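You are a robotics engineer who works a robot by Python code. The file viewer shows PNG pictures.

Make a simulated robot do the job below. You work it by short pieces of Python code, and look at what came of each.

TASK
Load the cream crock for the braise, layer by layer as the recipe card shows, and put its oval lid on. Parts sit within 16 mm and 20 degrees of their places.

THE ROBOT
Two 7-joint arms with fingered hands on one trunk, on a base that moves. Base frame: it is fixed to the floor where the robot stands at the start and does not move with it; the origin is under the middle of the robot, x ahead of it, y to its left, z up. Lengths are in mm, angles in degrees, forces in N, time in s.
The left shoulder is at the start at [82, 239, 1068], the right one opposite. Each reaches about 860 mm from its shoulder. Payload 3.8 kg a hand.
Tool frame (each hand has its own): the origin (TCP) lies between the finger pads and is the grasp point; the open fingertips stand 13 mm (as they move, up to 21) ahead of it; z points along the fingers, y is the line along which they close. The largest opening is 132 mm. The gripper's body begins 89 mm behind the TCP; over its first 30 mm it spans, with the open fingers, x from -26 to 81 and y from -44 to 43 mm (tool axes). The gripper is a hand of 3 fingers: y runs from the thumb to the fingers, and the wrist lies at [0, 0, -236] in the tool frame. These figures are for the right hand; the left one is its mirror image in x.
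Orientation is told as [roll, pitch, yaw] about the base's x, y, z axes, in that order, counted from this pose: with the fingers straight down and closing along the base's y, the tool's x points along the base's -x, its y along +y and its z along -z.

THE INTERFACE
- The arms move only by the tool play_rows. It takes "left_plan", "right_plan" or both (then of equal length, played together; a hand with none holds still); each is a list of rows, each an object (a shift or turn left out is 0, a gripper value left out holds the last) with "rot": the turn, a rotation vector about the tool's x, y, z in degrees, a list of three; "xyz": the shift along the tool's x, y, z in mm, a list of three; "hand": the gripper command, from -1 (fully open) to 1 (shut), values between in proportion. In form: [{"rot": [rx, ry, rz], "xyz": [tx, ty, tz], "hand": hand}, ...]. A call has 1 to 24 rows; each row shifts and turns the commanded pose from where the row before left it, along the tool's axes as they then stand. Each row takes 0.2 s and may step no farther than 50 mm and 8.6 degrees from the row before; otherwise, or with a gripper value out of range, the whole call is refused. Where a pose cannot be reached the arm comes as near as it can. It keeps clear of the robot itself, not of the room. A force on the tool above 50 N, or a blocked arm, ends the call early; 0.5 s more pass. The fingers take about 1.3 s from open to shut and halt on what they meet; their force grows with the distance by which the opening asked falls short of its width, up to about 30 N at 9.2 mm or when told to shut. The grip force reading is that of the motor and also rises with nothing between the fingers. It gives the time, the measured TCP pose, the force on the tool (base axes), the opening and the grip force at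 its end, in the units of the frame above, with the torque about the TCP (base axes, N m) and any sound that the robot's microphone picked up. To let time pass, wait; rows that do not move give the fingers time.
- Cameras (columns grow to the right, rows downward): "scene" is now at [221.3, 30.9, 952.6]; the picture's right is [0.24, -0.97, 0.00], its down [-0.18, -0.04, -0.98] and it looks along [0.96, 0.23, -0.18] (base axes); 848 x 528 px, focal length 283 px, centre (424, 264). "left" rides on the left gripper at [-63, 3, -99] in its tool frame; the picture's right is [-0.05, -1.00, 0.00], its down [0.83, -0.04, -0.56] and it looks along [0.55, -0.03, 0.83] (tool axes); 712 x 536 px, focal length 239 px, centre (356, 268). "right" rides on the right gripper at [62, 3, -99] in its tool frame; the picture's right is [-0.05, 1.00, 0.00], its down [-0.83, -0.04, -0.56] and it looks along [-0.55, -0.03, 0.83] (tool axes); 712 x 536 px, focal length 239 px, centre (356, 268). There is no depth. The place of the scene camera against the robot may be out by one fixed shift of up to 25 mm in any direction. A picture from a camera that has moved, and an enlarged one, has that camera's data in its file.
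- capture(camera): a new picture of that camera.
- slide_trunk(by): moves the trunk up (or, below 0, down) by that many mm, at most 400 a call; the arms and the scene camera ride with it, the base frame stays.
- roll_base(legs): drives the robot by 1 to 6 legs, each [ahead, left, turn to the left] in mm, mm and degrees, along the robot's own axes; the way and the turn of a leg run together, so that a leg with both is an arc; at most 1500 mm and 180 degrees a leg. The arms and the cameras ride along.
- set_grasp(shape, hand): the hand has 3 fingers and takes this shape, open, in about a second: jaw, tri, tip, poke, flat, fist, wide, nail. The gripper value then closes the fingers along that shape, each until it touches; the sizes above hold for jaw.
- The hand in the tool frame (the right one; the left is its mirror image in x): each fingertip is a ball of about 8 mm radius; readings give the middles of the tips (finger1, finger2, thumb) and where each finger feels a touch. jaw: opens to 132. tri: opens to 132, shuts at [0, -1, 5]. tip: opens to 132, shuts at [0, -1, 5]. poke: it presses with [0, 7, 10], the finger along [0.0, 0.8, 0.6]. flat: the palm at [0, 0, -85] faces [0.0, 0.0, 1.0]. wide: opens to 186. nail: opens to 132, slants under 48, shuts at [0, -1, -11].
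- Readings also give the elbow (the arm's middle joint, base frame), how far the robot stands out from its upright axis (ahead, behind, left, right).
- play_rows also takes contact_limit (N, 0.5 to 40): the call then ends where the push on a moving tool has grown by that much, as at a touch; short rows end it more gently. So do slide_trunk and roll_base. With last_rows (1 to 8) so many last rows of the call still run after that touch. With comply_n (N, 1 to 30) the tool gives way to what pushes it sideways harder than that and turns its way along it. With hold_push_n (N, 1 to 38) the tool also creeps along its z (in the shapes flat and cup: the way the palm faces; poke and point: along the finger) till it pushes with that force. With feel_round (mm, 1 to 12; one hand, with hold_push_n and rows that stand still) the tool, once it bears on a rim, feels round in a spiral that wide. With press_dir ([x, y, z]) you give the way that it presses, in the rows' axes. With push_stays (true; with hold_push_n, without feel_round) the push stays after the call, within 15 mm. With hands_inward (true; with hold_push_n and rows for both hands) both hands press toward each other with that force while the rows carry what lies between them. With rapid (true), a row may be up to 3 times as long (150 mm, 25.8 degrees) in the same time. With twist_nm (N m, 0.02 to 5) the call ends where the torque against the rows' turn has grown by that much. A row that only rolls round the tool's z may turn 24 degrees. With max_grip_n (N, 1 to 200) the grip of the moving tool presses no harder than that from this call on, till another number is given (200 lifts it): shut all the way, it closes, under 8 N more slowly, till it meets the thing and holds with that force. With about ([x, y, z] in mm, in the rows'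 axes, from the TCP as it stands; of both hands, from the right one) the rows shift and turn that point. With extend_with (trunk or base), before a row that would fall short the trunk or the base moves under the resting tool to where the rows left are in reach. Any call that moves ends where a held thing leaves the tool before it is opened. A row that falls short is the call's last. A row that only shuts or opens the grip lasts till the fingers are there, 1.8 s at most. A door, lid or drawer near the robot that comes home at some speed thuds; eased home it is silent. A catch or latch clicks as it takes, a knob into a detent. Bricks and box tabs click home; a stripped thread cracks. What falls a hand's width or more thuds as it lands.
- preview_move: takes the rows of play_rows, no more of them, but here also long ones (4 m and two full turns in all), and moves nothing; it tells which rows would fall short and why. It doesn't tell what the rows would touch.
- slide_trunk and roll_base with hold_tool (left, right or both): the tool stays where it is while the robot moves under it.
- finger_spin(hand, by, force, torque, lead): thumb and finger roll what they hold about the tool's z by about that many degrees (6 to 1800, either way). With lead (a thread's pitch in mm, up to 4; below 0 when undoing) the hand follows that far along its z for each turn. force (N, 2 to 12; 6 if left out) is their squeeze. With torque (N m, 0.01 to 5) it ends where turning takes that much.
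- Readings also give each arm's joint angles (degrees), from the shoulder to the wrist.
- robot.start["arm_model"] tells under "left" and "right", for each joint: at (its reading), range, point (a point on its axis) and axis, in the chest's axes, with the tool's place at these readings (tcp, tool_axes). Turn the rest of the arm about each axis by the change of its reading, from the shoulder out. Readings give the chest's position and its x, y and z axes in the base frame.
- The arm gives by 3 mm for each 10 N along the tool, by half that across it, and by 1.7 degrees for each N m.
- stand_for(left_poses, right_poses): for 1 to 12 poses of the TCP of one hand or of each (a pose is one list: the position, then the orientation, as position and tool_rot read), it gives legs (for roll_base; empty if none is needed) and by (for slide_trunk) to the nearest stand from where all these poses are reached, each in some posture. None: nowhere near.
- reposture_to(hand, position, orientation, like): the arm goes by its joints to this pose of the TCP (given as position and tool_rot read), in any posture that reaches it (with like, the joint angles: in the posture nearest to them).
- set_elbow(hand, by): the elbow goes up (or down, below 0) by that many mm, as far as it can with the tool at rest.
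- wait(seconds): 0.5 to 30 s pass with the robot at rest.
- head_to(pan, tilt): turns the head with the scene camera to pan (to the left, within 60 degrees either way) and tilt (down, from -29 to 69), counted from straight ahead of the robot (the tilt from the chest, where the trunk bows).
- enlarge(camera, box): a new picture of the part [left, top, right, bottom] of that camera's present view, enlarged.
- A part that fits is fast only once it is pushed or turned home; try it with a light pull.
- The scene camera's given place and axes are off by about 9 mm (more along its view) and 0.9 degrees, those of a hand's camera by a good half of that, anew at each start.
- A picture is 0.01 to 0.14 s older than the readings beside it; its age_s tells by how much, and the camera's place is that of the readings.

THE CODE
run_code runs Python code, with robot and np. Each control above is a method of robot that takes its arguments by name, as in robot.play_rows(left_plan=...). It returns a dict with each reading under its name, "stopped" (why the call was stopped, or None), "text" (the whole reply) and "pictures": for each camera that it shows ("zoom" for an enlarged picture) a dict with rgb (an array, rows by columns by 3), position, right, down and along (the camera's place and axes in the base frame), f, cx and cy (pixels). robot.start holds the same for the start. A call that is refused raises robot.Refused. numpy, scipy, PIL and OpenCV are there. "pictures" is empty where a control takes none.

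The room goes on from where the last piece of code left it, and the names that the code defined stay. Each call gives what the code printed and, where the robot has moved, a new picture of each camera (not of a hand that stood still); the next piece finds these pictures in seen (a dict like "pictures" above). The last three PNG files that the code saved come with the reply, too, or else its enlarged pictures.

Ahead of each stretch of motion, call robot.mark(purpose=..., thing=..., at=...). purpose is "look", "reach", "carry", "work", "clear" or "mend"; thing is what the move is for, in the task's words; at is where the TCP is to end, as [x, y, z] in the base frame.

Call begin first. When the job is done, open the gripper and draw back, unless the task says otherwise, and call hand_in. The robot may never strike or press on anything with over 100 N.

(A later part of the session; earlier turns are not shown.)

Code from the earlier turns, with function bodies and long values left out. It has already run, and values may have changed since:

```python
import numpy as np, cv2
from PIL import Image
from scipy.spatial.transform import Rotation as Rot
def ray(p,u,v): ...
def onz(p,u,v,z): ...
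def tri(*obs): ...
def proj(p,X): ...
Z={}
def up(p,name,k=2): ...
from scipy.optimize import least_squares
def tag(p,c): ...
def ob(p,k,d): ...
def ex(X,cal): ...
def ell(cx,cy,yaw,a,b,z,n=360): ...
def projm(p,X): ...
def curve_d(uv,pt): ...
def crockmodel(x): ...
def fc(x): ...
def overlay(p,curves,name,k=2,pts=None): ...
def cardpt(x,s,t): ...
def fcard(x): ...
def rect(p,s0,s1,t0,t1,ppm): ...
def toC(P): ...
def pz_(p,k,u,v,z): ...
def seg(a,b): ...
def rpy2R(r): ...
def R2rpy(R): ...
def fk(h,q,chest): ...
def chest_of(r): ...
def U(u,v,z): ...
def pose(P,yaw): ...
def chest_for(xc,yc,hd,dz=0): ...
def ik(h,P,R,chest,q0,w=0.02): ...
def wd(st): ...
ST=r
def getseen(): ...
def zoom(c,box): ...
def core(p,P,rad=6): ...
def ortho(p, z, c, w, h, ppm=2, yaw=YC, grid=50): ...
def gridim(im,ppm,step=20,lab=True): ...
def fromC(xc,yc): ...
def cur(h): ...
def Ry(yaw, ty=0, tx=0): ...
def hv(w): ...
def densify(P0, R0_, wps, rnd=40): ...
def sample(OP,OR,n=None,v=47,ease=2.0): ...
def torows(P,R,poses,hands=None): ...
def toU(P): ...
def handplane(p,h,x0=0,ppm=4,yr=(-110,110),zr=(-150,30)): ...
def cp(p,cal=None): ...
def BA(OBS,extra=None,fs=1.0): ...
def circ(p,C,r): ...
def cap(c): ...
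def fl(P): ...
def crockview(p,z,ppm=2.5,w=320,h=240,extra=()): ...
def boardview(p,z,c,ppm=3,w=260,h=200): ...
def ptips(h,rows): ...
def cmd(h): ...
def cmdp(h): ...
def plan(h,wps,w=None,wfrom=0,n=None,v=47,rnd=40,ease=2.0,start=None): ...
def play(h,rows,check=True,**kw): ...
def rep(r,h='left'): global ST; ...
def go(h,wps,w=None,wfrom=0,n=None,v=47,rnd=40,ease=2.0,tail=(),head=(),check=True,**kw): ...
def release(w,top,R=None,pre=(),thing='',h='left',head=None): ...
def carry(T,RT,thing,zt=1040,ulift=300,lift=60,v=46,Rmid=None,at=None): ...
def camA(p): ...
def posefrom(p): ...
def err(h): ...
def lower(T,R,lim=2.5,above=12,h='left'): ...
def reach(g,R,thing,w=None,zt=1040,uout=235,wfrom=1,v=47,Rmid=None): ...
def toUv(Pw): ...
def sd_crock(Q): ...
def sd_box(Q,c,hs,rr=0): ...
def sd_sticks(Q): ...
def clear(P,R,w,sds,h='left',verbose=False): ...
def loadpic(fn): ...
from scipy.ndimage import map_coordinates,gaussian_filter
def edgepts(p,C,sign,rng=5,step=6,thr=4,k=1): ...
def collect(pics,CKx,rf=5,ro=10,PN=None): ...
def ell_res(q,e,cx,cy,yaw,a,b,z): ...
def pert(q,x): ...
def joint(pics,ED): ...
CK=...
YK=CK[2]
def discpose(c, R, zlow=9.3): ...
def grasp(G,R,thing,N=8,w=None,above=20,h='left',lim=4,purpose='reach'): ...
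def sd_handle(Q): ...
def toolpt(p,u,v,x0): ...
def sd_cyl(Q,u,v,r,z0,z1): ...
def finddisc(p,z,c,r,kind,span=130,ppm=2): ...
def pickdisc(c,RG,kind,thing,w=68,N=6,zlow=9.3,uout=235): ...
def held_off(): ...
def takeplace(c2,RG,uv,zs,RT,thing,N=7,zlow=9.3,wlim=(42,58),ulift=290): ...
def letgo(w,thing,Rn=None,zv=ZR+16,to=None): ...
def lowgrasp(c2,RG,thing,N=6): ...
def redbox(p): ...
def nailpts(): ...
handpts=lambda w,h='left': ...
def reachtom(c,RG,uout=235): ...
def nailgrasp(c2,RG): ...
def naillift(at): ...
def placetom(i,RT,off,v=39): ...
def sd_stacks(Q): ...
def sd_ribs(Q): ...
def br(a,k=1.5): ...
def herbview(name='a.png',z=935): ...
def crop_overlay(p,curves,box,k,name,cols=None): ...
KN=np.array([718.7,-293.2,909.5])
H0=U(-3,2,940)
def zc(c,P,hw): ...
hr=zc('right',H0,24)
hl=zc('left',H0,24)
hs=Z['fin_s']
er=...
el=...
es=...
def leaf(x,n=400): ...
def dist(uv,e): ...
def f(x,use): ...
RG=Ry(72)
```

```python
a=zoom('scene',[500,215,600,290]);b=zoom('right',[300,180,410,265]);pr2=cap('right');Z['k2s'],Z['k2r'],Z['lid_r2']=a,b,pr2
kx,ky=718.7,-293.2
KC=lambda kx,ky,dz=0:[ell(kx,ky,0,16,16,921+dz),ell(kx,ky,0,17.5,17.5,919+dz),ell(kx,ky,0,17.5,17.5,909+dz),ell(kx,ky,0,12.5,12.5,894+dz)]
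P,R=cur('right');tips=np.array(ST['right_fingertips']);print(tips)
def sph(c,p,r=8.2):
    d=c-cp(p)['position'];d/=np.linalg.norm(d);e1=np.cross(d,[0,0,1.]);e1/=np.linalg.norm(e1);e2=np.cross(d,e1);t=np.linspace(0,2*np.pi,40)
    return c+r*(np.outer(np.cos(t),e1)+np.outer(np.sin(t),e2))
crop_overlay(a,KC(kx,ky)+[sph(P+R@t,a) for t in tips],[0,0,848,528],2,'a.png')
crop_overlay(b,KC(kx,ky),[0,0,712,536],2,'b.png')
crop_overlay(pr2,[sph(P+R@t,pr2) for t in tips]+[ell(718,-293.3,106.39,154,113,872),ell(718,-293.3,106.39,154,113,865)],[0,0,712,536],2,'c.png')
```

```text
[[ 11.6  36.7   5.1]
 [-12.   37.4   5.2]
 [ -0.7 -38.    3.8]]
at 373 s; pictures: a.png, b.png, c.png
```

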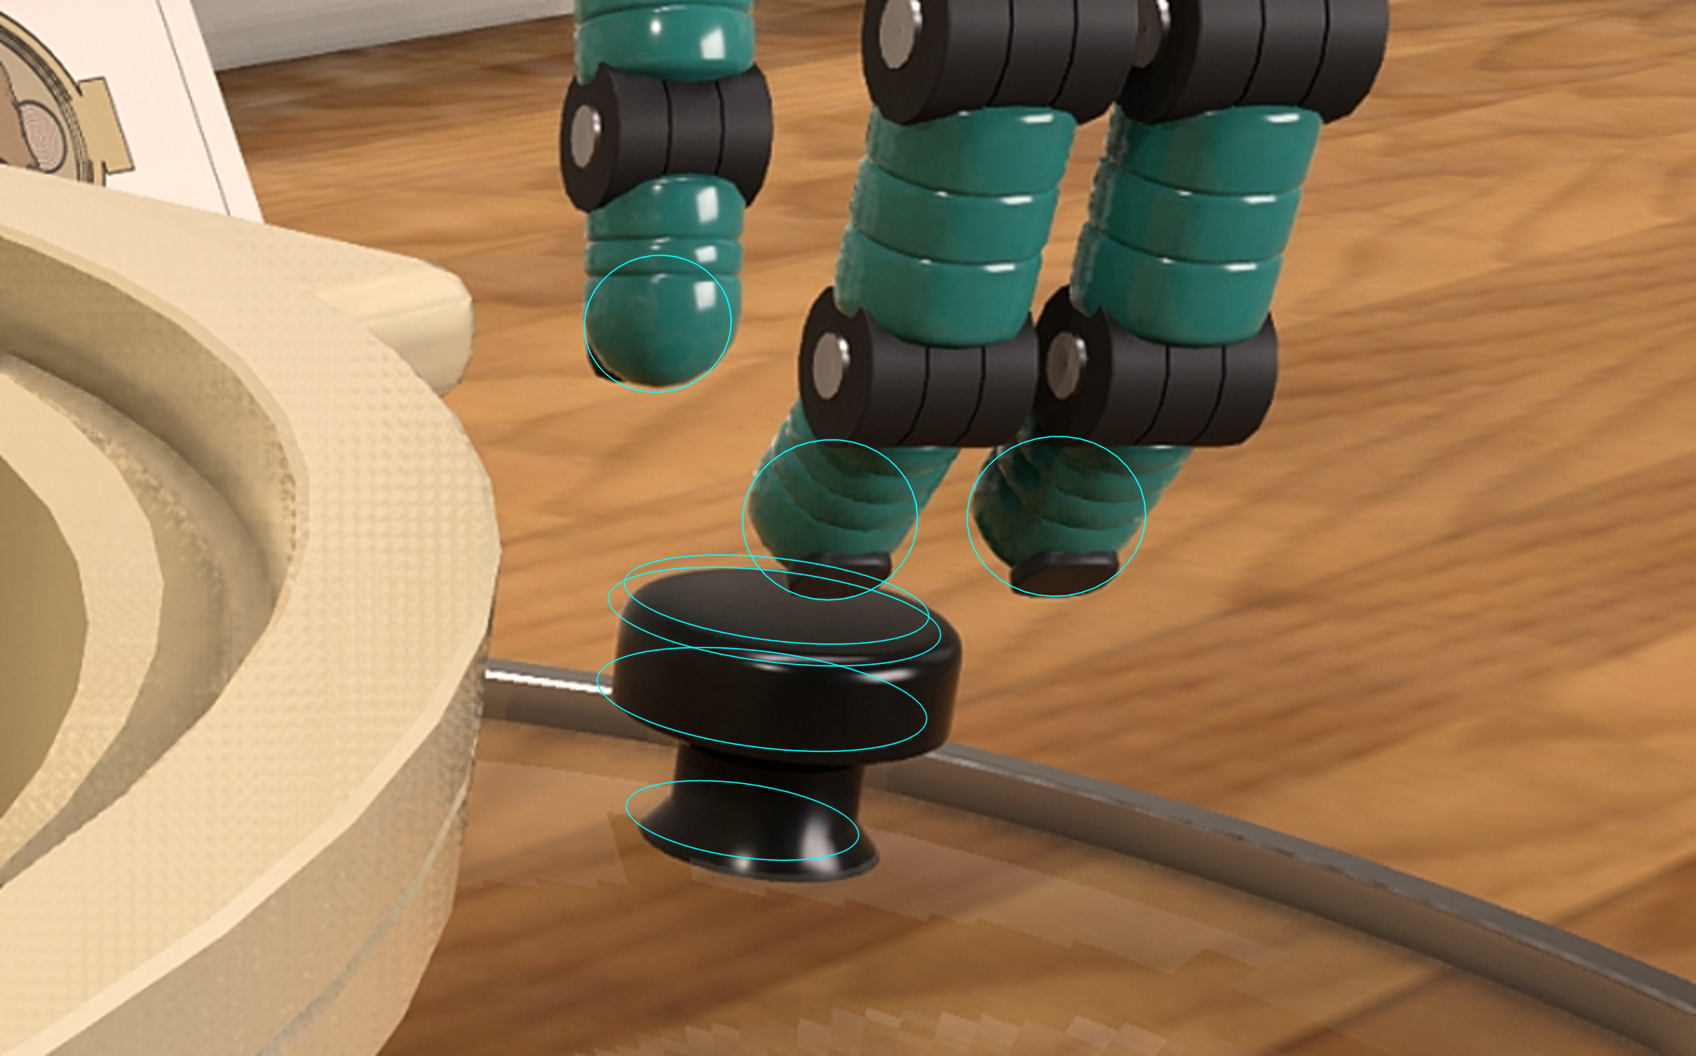

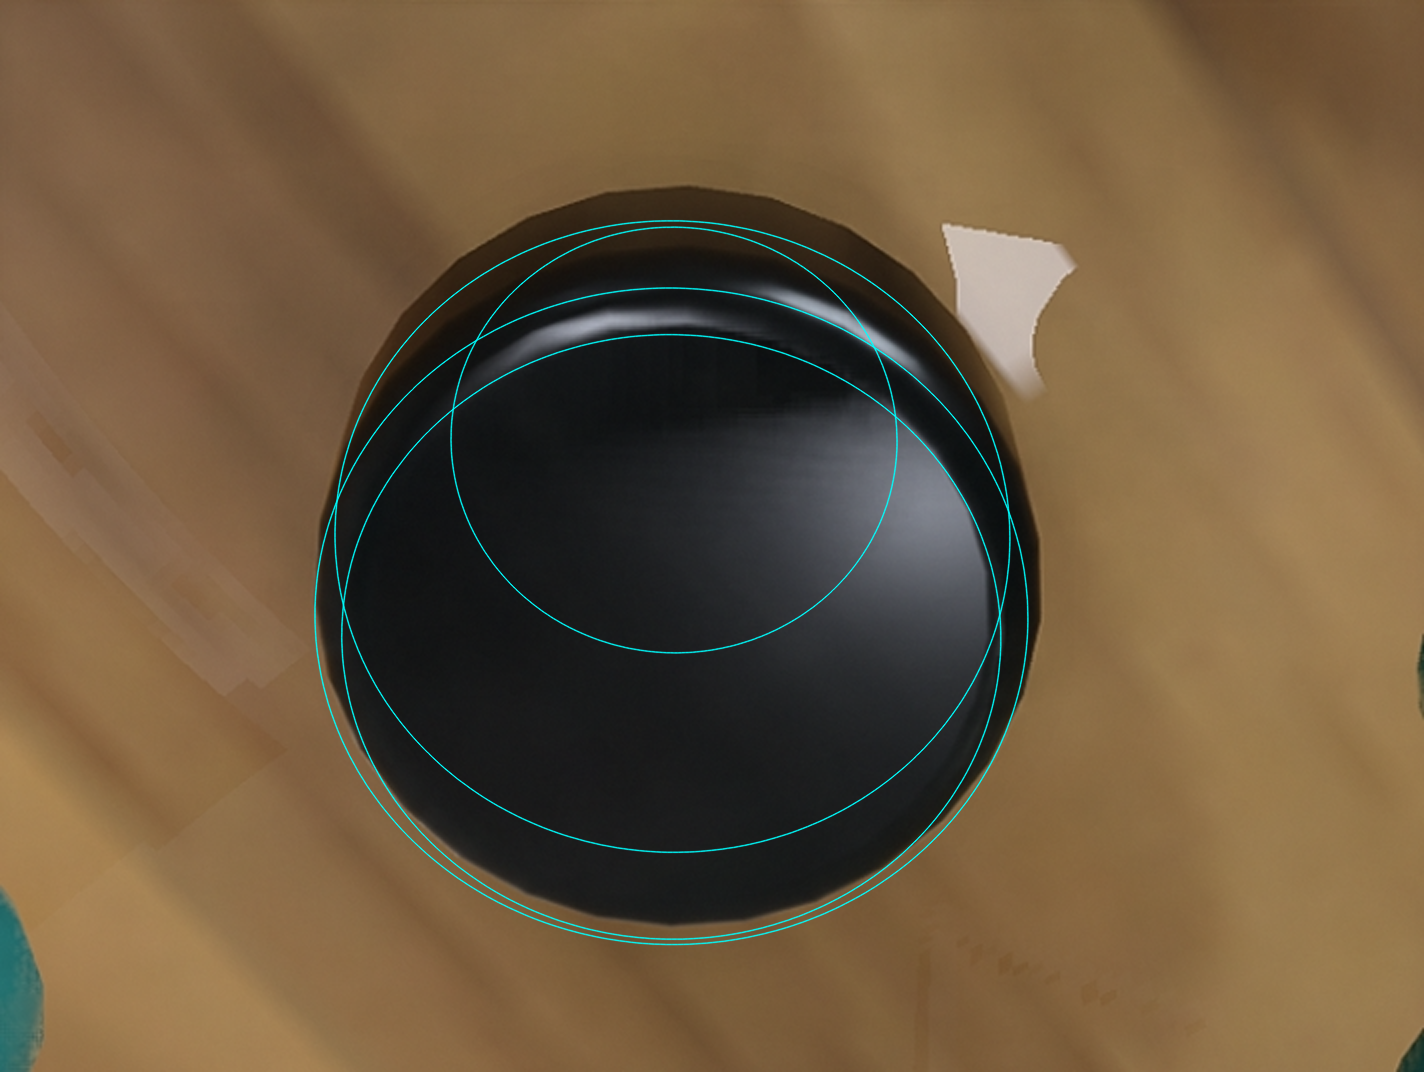

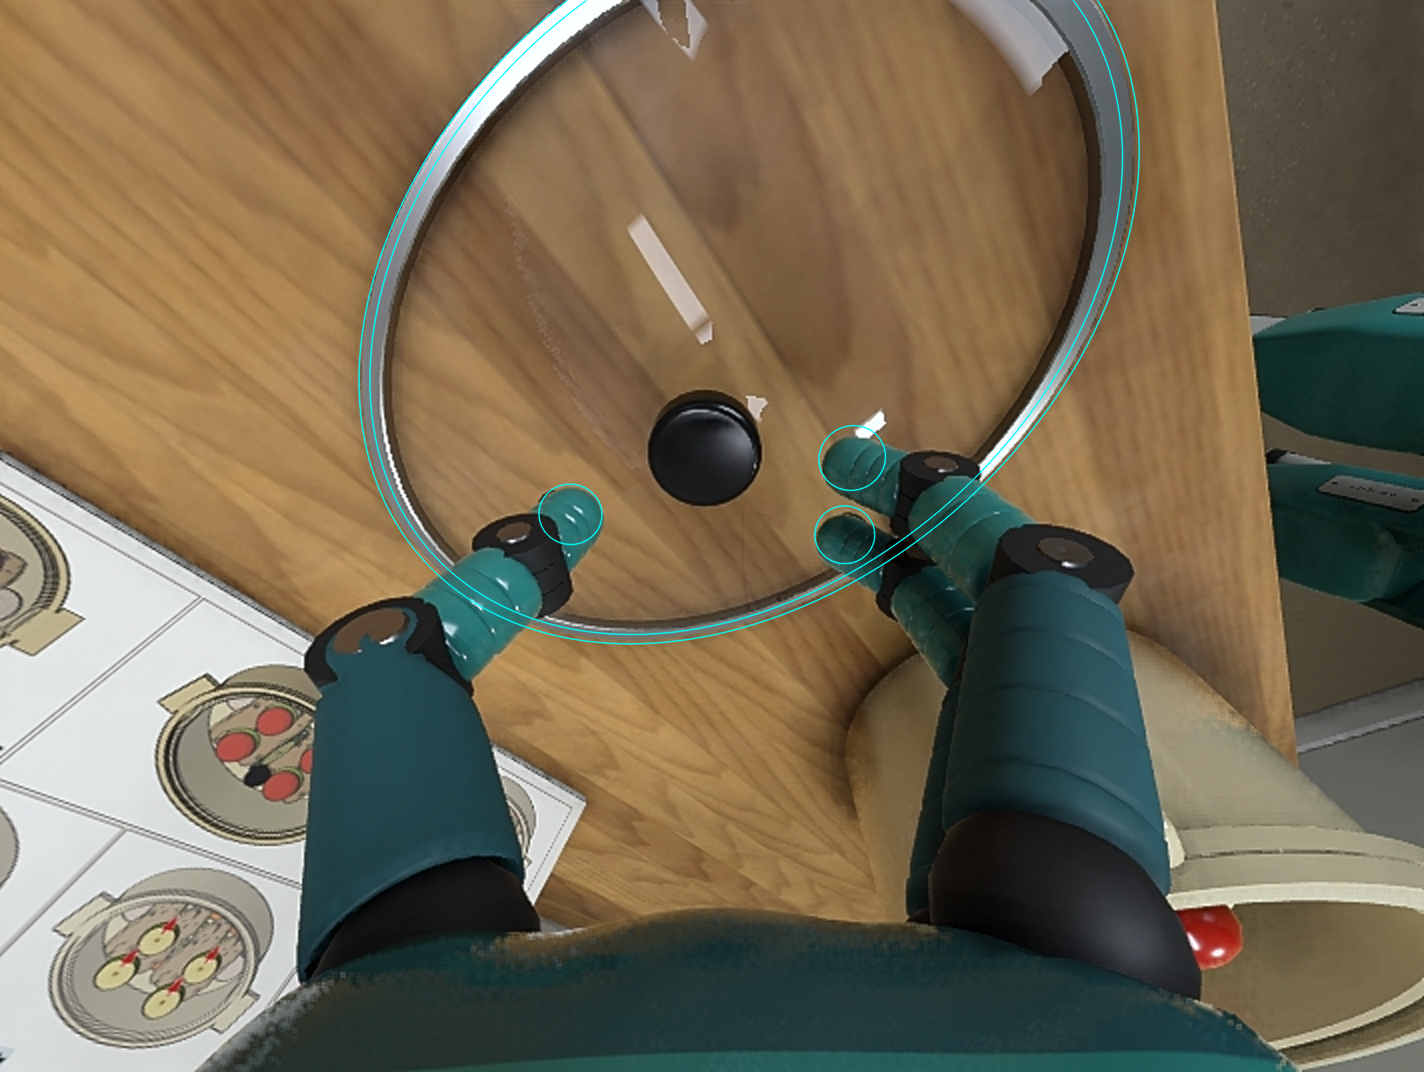

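```python
KN=np.array([718.0,-294.5,907.3])
r=grasp(KN,RG,'oval lid',N=20,above=14,h='right',lim=4)
print(r['text'])
```

```text
t 374.7 pos [717.5, -294.6, 907.0] uv [-338.7   20.1] rot [0.2, -0.1, 72.2] F [0.1, 0.1, -0.2] w 57.6 g 0.0 q [  80   60  -76   65   94  -81 -141] touch None
t 376.4 pos [717.4, -294.4, 906.9] uv [-338.5   20. ] rot [0.2, -0.1, 72.2] F [0.0, 0.9, -0.2] w 25.3 g 14.1 q [  80   60  -76   65   94  -81 -141] touch [[10.2, 13.6, 0.5], [-9.9, 13.2, 1.0], [0.5, -19.7, 1.0]]
t: 376.4
left_position: [512.2, 333.9, 1116.4]
left_tool_rot: [-0.2, 0.0, 69.9]
left_ft_force: [-0.2, 0.6, 1.3]
left_mean force: [0.15, 0.0, 0.02]
left_torque: [-0.04, 0.0, -0.02]
left_gripper_width: 130.4
left_grip_force: 0.1
left_shape: jaw
left_fingertips: [[-11.9, 73.7, 4.4], [11.7, 74.2, 5.5], [0.4, -74.5, 3.6]]
left_joint angles: [106.5, 87.0, -76.1, 119.4, -65.3, 94.0, 36.4]
left_elbow: [328.3, 567.1, 1317.0]
right_position: [717.4, -294.4, 906.9]
right_tool_rot: [0.2, -0.1, 72.2]
right_ft_force: [0.0, 0.9, -0.2]
right_mean force: [0.05, -0.04, 0.23]
right_torque: [0.02, 0.01, 0.02]
right_gripper_width: 25.3
right_grip_force: 14.1
right_shape: jaw
right_fingertips: [[12.3, 16.8, 6.6], [-12.0, 15.8, 5.7], [0.3, -25.6, 4.2]]
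right_touch: [[10.2, 13.6, 0.5], [-9.9, 13.2, 1.0], [0.5, -19.7, 1.0]]
right_joint angles: [79.9, 60.1, -75.5, 65.0, 93.8, -81.1, -141.0]
right_elbow: [434.4, -373.9, 1185.4]
right joints allow a turn about the tool's z of: [310.0, -30.0]
trunk travel left (down, up): [-482.0, 0.0]
robot x, y, heading: [159.7, 66.5, -0.1]
stands out: [629.0, 280.0, 573.0, 505.0]
chest position: [138.3, 65.1, 1183.7]
chest axes: [[0.9929, -0.0025, -0.1193], [0.0025, 1.0, 0.0], [0.1193, -0.0003, 0.9929]]
head pan, tilt: [-17.9, 20.0]
stops so far: 1
at 376 s; pictures: scene, right
```

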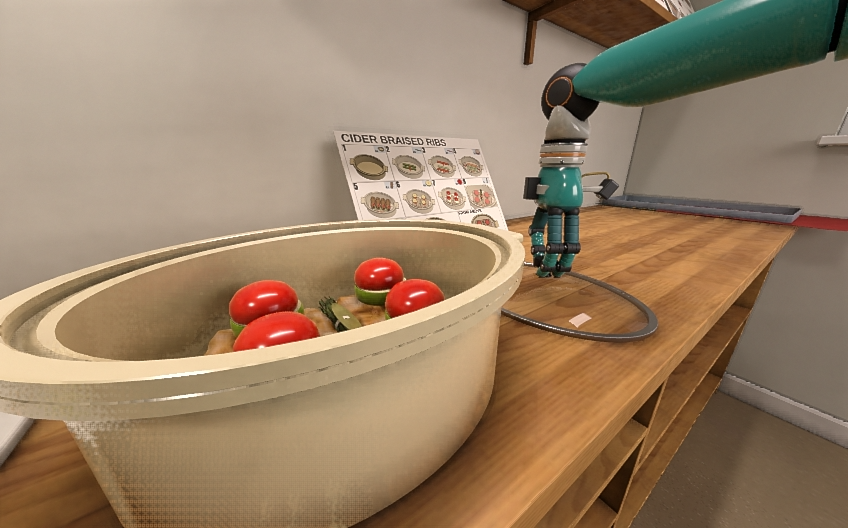

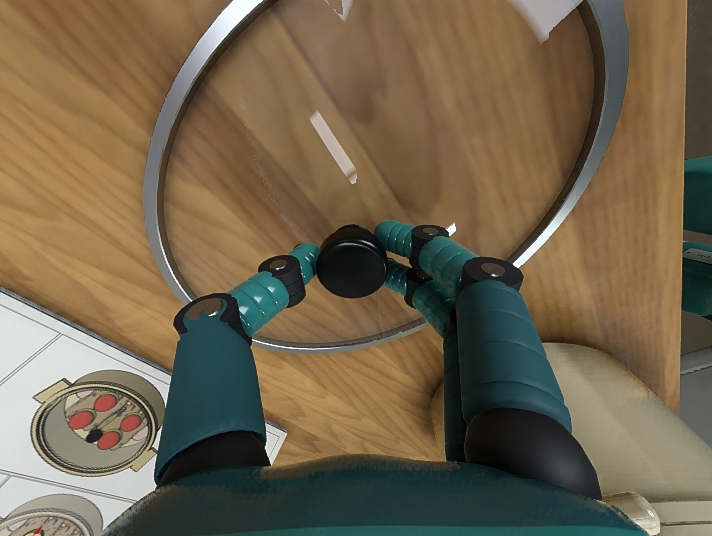

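```python
Z['lid_r3']=cap('right')
robot.mark(purpose='carry',thing='oval lid',at=[603.0,24.8,1031.0])
r=play('right',[dict(xyz=[0,0,-d]) for d in (3,6,9,11,11)])
print(r['right_fingertips'],r['right_torque'])
```

```text
t 378.2 pos [718.0, -295.2, 948.4] uv [-339.4   20.4] rot [0.1, -0.1, 72.1] F [0.9, -0.2, -6.9] w 24.1 g 19.8 q [  83   62  -74   66   94  -86 -141] touch [[8.9, 13.6, 1.8], [-10.3, 14.2, -1.7], [1.4, -19.3, 0.3]]
[[11.2, 15.1, 5.8], [-11.4, 15.1, 5.3], [0.1, -22.4, 3.2]] [-0.05, 0.01, 0.0]
at 378 s; pictures: scene, right
```

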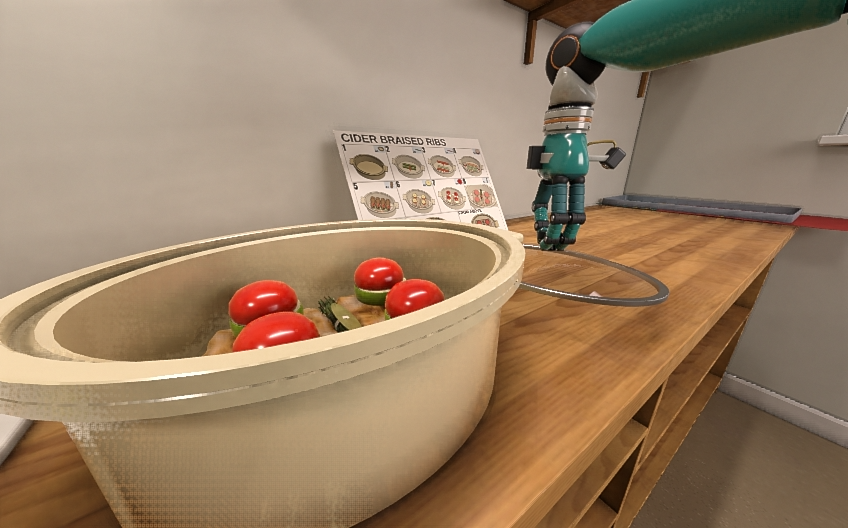

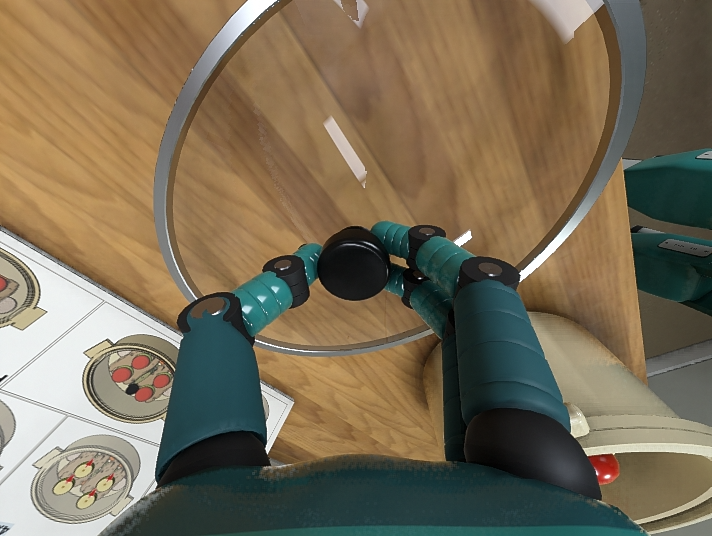

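```python
Z['lid_r4']=cap('right');P4,R4=cur('right')
def lidring(c,Rl,a,b,dz=0,n=360):
    t=np.linspace(0,2*np.pi,n+1)
    return np.asarray(c)+np.c_[b*np.cos(t),a*np.sin(t),np.full(n+1,dz)]@Rl.T
def rimpts(p,C,rng=8,step=3):
    q=cp(p);rgb=gaussian_filter(p['rgb'].astype(float),(.7,.7,0));sat=(rgb[...,0]-rgb[...,2])/(rgb.mean(2)+20);H,W=sat.shape
    uv=projm(q,C);uo=projm(q,C+(C-C.mean(0))*.01);out=[]
    for i in range(0,len(C)-1,step):
        u,v=uv[i]
        if not(rng+4<u<W-rng-4 and rng+4<v<H-rng-4): continue
        t=uv[i+1]-uv[i];n=np.array([t[1],-t[0]])/np.linalg.norm(t);n*=np.sign(n@(uo[i]-uv[i]))
        ss=np.arange(-rng,rng+.01,.25);X=[v+ss*n[1]-.5,u+ss*n[0]-.5];pr=map_coordinates(sat,X,order=1);d=np.gradient(pr,.25);j=d.argmax()
        gr=map_coordinates(rgb[...,1]-rgb[...,0],X,order=1)
        if 6<j<len(ss)-7 and pr[j-6]<.22 and pr[j+6]>.45 and gr.max()<14:
            ch=map_coordinates(rgb[...,0]-rgb[...,2],X,order=1);j=max(j-6,0)+np.gradient(ch)[j-6:j+7].argmax();out.append(uv[i]+ss[j]*n)
    return np.array(out)
RZ=lambda y,tx=0,ty=0:Rot.from_euler('xyz',[tx,ty,0],degrees=True).as_matrix()@Rot.from_euler('z',y,degrees=True).as_matrix()
C0=lidring([718,-294.3,871],RZ(106.4),154,113)
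E={k:rimpts(Z[k],C0,rng=10) for k in ['lid_r','lid_r2','lid_r3']};print({k:len(v) for k,v in E.items()})
s=least_squares(lambda x:np.concatenate([dist(projm(cp(Z[k]),lidring(x[:3],RZ(x[3]),x[4],x[5])),E[k])*239/Z[k]['f'] for k in ['lid_r','lid_r2']]),[718,-294,871,106.4,154,113],loss='soft_l1',f_scale=.5);print(s.x,np.std(s.fun));LA,LB=s.x[4:6]
def fitlid(p,c0,R0,rng=20,e=None):
    x=np.zeros(6);mk=lambda x:(c0+x[:3],Rot.from_rotvec(np.radians(x[3:])).as_matrix()@R0)
    for rg in (rng,8,5):
        e=rimpts(p,lidring(*mk(x),LA,LB),rng=rg)
        s=least_squares(lambda x:dist(projm(cp(p),lidring(*mk(x),LA,LB)),e),x,loss='soft_l1',f_scale=.5);x=s.x
    cov=np.linalg.inv(s.jac.T@s.jac)*np.median(np.abs(s.fun))**2*2.2
    print(len(e),'res',np.median(np.abs(s.fun)).round(2),'x',x.round(2),'sd',np.sqrt(np.diag(cov)).round(2));return mk(x)+(e,)
for k in ['lid_r2','lid_r3']: c,Rl,e=fitlid(Z[k],s.x[:3],RZ(s.x[3]),10)
c4,Rl4,e4=fitlid(Z['lid_r4'],s.x[:3]+[0,0,41.5],RZ(s.x[3]),24)
print(c4,Rl4[:,2],R4.T@(c4-P4))
crop_overlay(Z['lid_r4'],[lidring(c4,Rl4,LA,LB)],[0,0,712,536],2,'a.png')
zs4=zoom('scene',[500,205,690,323]);crop_overlay(zs4,[lidring(c4,Rl4,LA,LB),lidring(c4,Rl4,LA,LB,-7)],[0,0,848,528],2,'b.png')
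```

```text
{'lid_r': 55, 'lid_r2': 65, 'lid_r3': 61}
[ 717.9  -293.43  868.96  106.38  154.82  113.83] 0.2042632390840235
68 res 0.15 x [ 1.26  0.66  0.43 -0.55  0.54  0.48] sd [4.07 3.38 1.65 2.59 1.64 1.91]
64 res 0.07 x [-1.17 -1.52 -0.72  0.47 -0.17 -0.41] sd [11.33  7.81  3.38  4.83  3.63  4.76]
48 res 0.2 x [-1.52  1.81  1.14  2.15  2.17 -0.34] sd [50.14 39.62 16.19 24.51 15.16 23.07]
[ 716.38 -291.62  911.61] [ 0.04 -0.04  1.  ] [-2.84  2.58 36.8 ]
at 378 s; pictures: a.png, b.png
```

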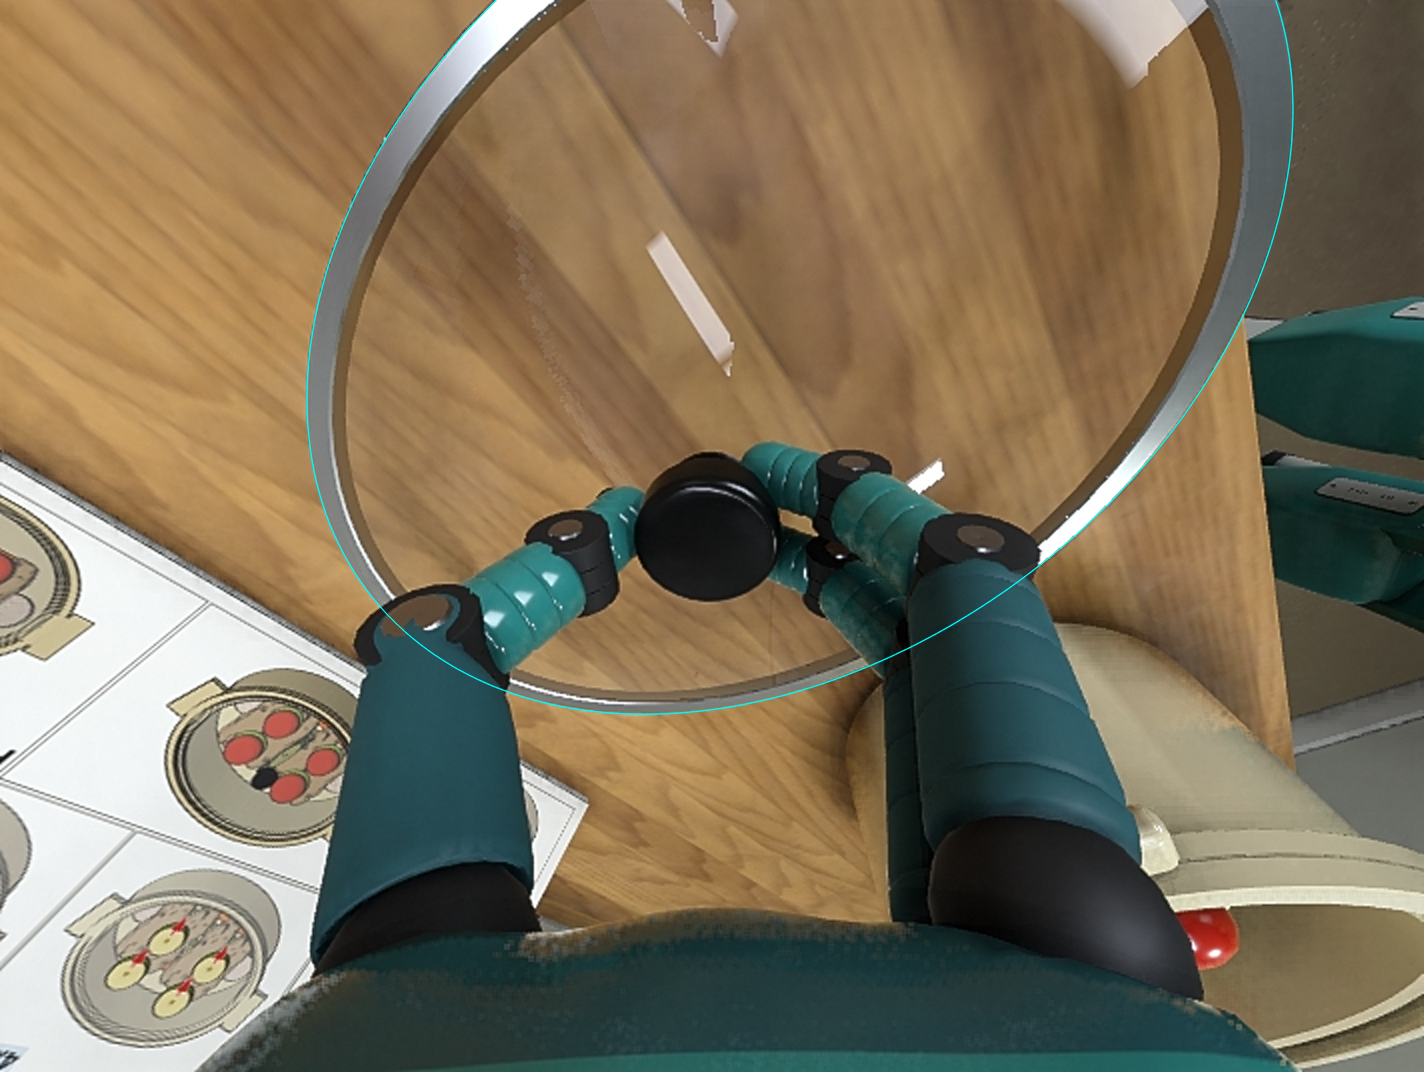

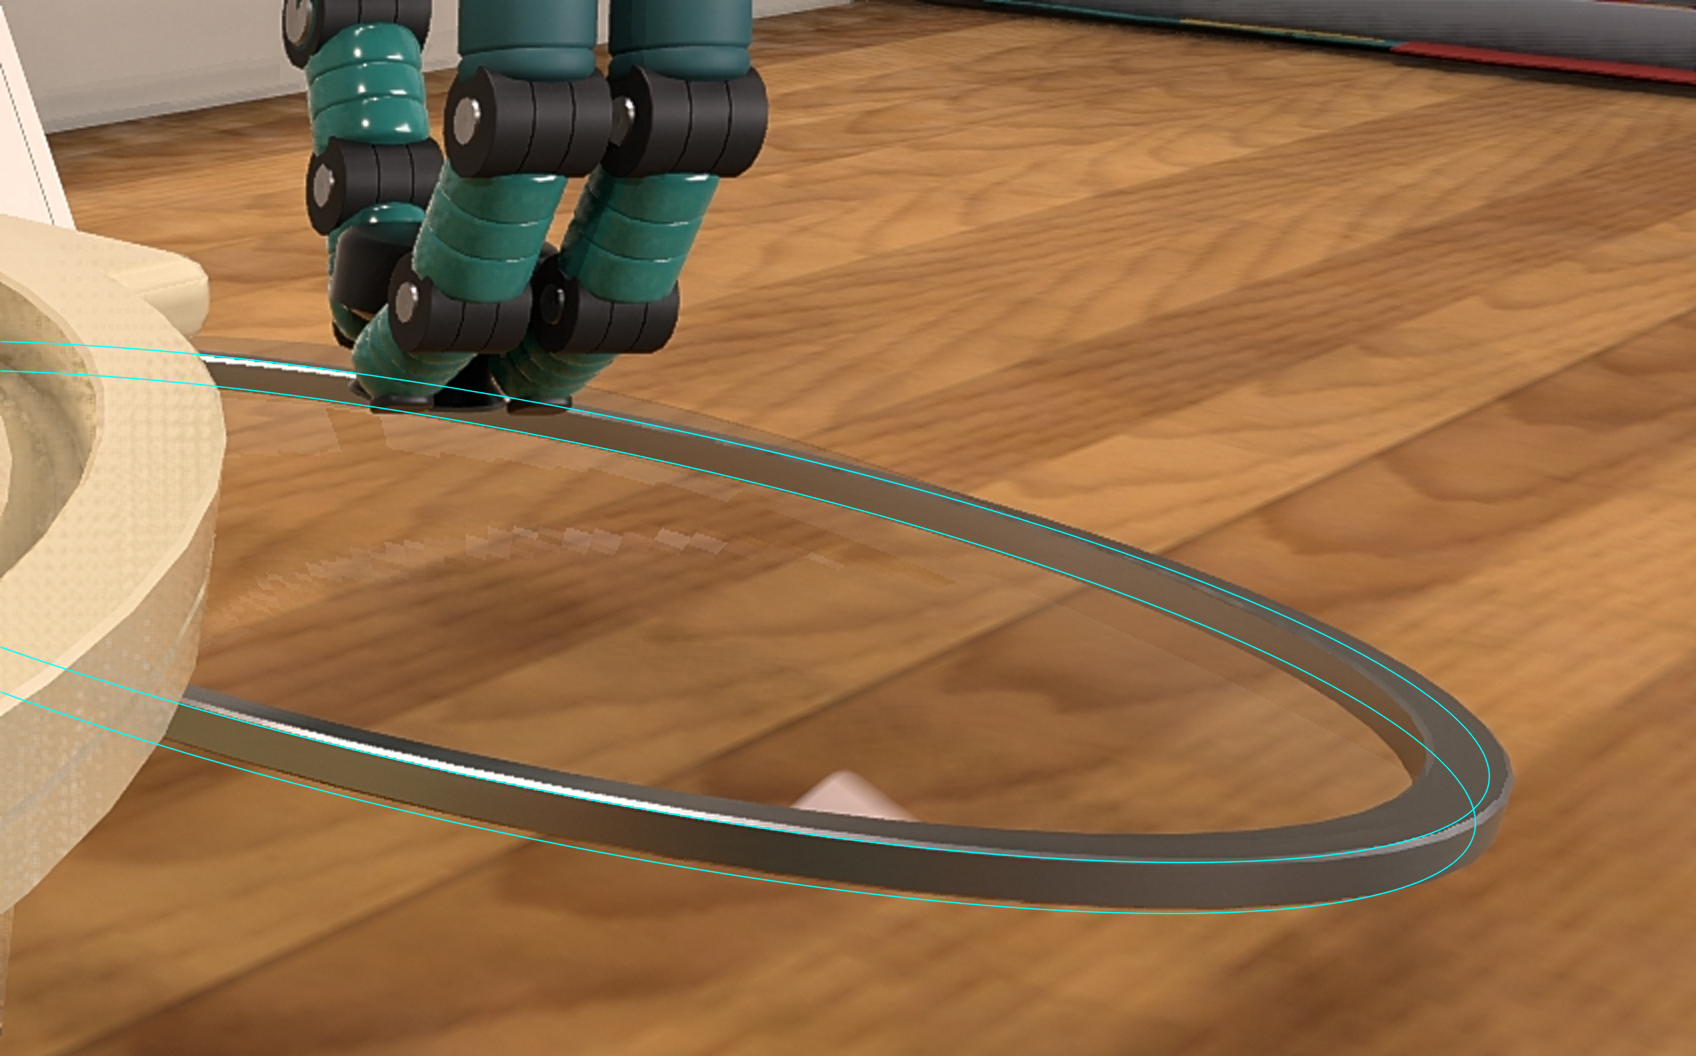

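```python
LT=(R4.T@(c4-P4),R4.T@Rl4)
def tool_for(c,Rl):
    R=Rl@LT[1].T;return np.asarray(c,float)-R@LT[0],R
Ph,Rh=tool_for([603.0,24.8,1020],RZ(YK));print(Ph,R2rpy(Rh))
P,R=cmdp('right')
P1,R1=tool_for([718,-294.5,1042],RZ(106.1))
wps=[(P+[0,0,80],R),(P1,R1),(Ph+[0,0,20],Rh),(Ph,Rh)]
rows=plan('right',wps,n=23,rnd=25,ease=2)
# check the lid's clearance over the crock along the rows
Pp,Rp=P.copy(),R.copy()
for x in rows:
    Pp=Pp+Rp@np.array(x['xyz']);Rp=Rp@Rot.from_rotvec(np.radians(x.get('rot',[0,0,0]))).as_matrix()
    C=lidring(Pp+Rp@LT[0],Rp@LT[1],LA,LB,-7,120);print(Pp.round(),np.round(R2rpy(Rp)),round(sd_crock(toUv(C)).min(),1),round(C[:,2].min()),round(C[:,0].max()),np.linalg.norm(x['xyz']).round())
print(robot.preview_move(right_plan=rows)['text'])
```

```text
[ 600.81   24.56 1056.94] [ -2.62   1.28 -17.64]
[ 718. -295.  960.] [ 0.  0. 72.] -87.7 909 868 12.0
[ 718. -295.  984.] [ 0.  0. 72.] -63.2 934 868 24.0
[ 718. -295. 1014.] [-0.  0. 72.] -32.5 964 868 31.0
[ 718. -295. 1045.] [-1.  0. 72.] -0.0 997 869 31.0
[ 716. -291. 1074.] [-2.  1. 71.] 32.9 1030 868 30.0
[ 709. -273. 1079.] [-3.  1. 65.] 37.8 1035 863 20.0
[ 703. -254. 1079.] [-3.  1. 60.] 37.7 1035 857 20.0
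[ 696. -235. 1079.] [-3.  1. 55.] 37.6 1035 851 20.0
[ 689. -216. 1078.] [-3.  1. 50.] 37.5 1034 844 20.0
[ 682. -197. 1078.] [-3.  1. 44.] 37.4 1034 836 20.0
[ 675. -179. 1078.] [-3.  1. 39.] 37.3 1034 828 20.0
[ 668. -160. 1078.] [-3.  1. 34.] 37.1 1034 819 20.0
[ 661. -141. 1078.] [-3.  1. 29.] 37.0 1034 810 20.0
[ 654. -122. 1078.] [-3.  1. 23.] 36.9 1034 800 20.0
[ 648. -103. 1078.] [-3.  1. 18.] 36.8 1034 790 20.0
[ 641.  -85. 1078.] [-3.  1. 13.] 36.7 1034 780 20.0
[ 634.  -66. 1077.] [-3.  1.  8.] 36.5 1034 769 20.0
[ 627.  -47. 1077.] [-3.  1.  2.] 36.4 1033 759 20.0
[ 620.  -28. 1077.] [-3.  1. -3.] 36.3 1033 748 20.0
[ 613.  -10. 1077.] [-3.  1. -8.] 36.2 1033 738 20.0
[ 606.    9. 1077.] [ -3.   1. -13.] 36.1 1033 728 20.0
[ 601.   24. 1069.] [ -3.   1. -18.] 28.1 1025 721 18.0
[ 601.   25. 1057.] [ -3.   1. -18.] 16.0 1013 721 12.0
every row is in reach
right fingertips at the last pose, as now bent (base frame): [[593.0, 42.0, 1052.0], [616.0, 34.0, 1052.0], [593.0, 3.0, 1056.0]]
at 378 s; pictures: scene
```

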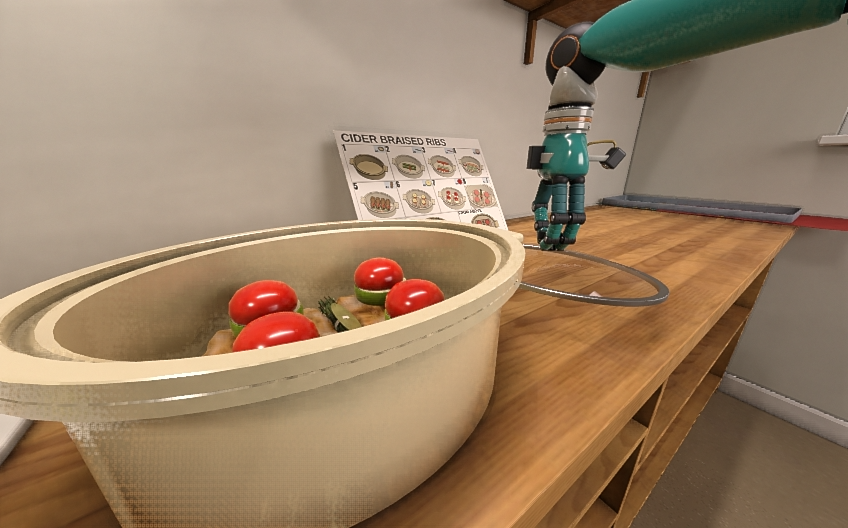

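```python
r=play('right',rows)
print(r['right_fingertips'],r['right_torque'])
r=robot.head_to(pan=0,tilt=16)
```

```text
t 384.0 pos [600.1, 25.3, 1059.1] uv [ 1.3 -2.7] rot [-2.4, 1.3, -17.6] F [-0.6, 0.3, -7.1] w 23.4 g 19.9 q [106  40 -77  90 106 -93  -1] touch [[8.8, 13.6, 4.5], [-9.2, 13.4, 0.7], [0.7, -17.8, -1.2]]
[[11.2, 15.1, 5.8], [-11.4, 15.1, 5.3], [0.1, -22.4, 3.2]] [0.02, 0.0, -0.01]
at 385 s; pictures: scene, right
```

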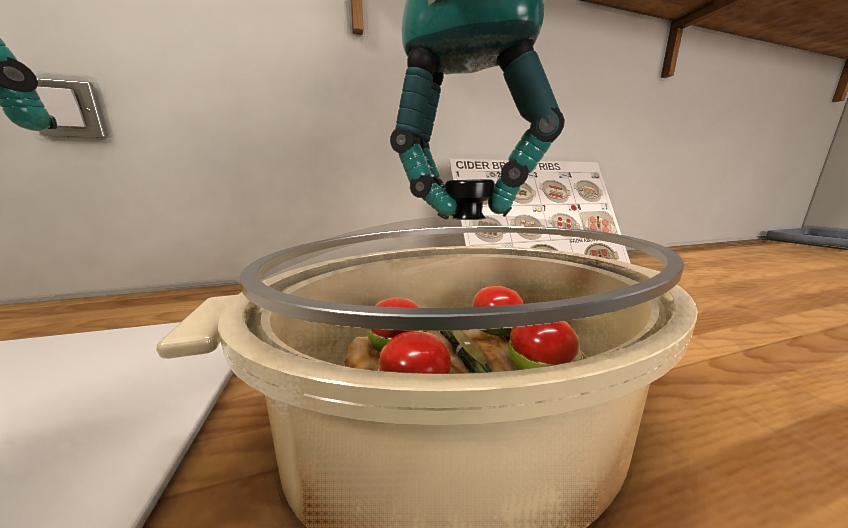

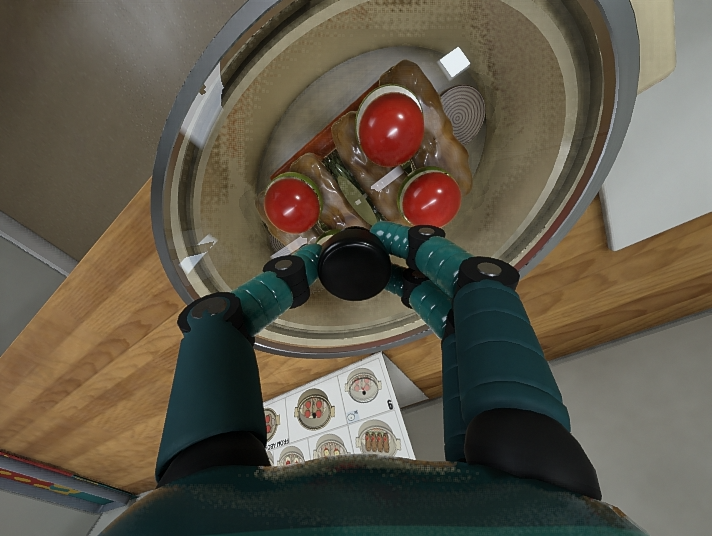

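```python
P5,R5=cur('right');c5,Rl5=P5+R5@LT[0],R5@LT[1];print(c5,toU(c5),Rl5[:,2])
p5r=cap('right');p5s=zoom('scene',[190,170,720,500]);p5l=zoom('left',[360,240,540,440]);Z['h5r'],Z['h5s'],Z['h5l']=p5r,p5s,p5l
def curves(c,Rl): return [lidring(c,Rl,LA,LB),lidring(c,Rl,LA,LB,-7),ell(*CK[:3],*CK[3:6]),ell(*CK[:3],*CK[6:9])]
cols=[(0,255,255),(0,128,255),(255,0,255),(255,0,0)]
crop_overlay(p5r,curves(c5,Rl5),[0,0,712,536],2,'a.png',cols)
crop_overlay(p5s,curves(c5,Rl5),[0,0,848,528],2,'b.png',cols)
crop_overlay(p5l,curves(c5,Rl5),[0,0,712,536],2,'c.png',cols)
```

```text
[ 602.32   25.68 1022.17] [ 1.06 -0.42] [-0. -0.  1.]
at 385 s; pictures: a.png, b.png, c.png
```

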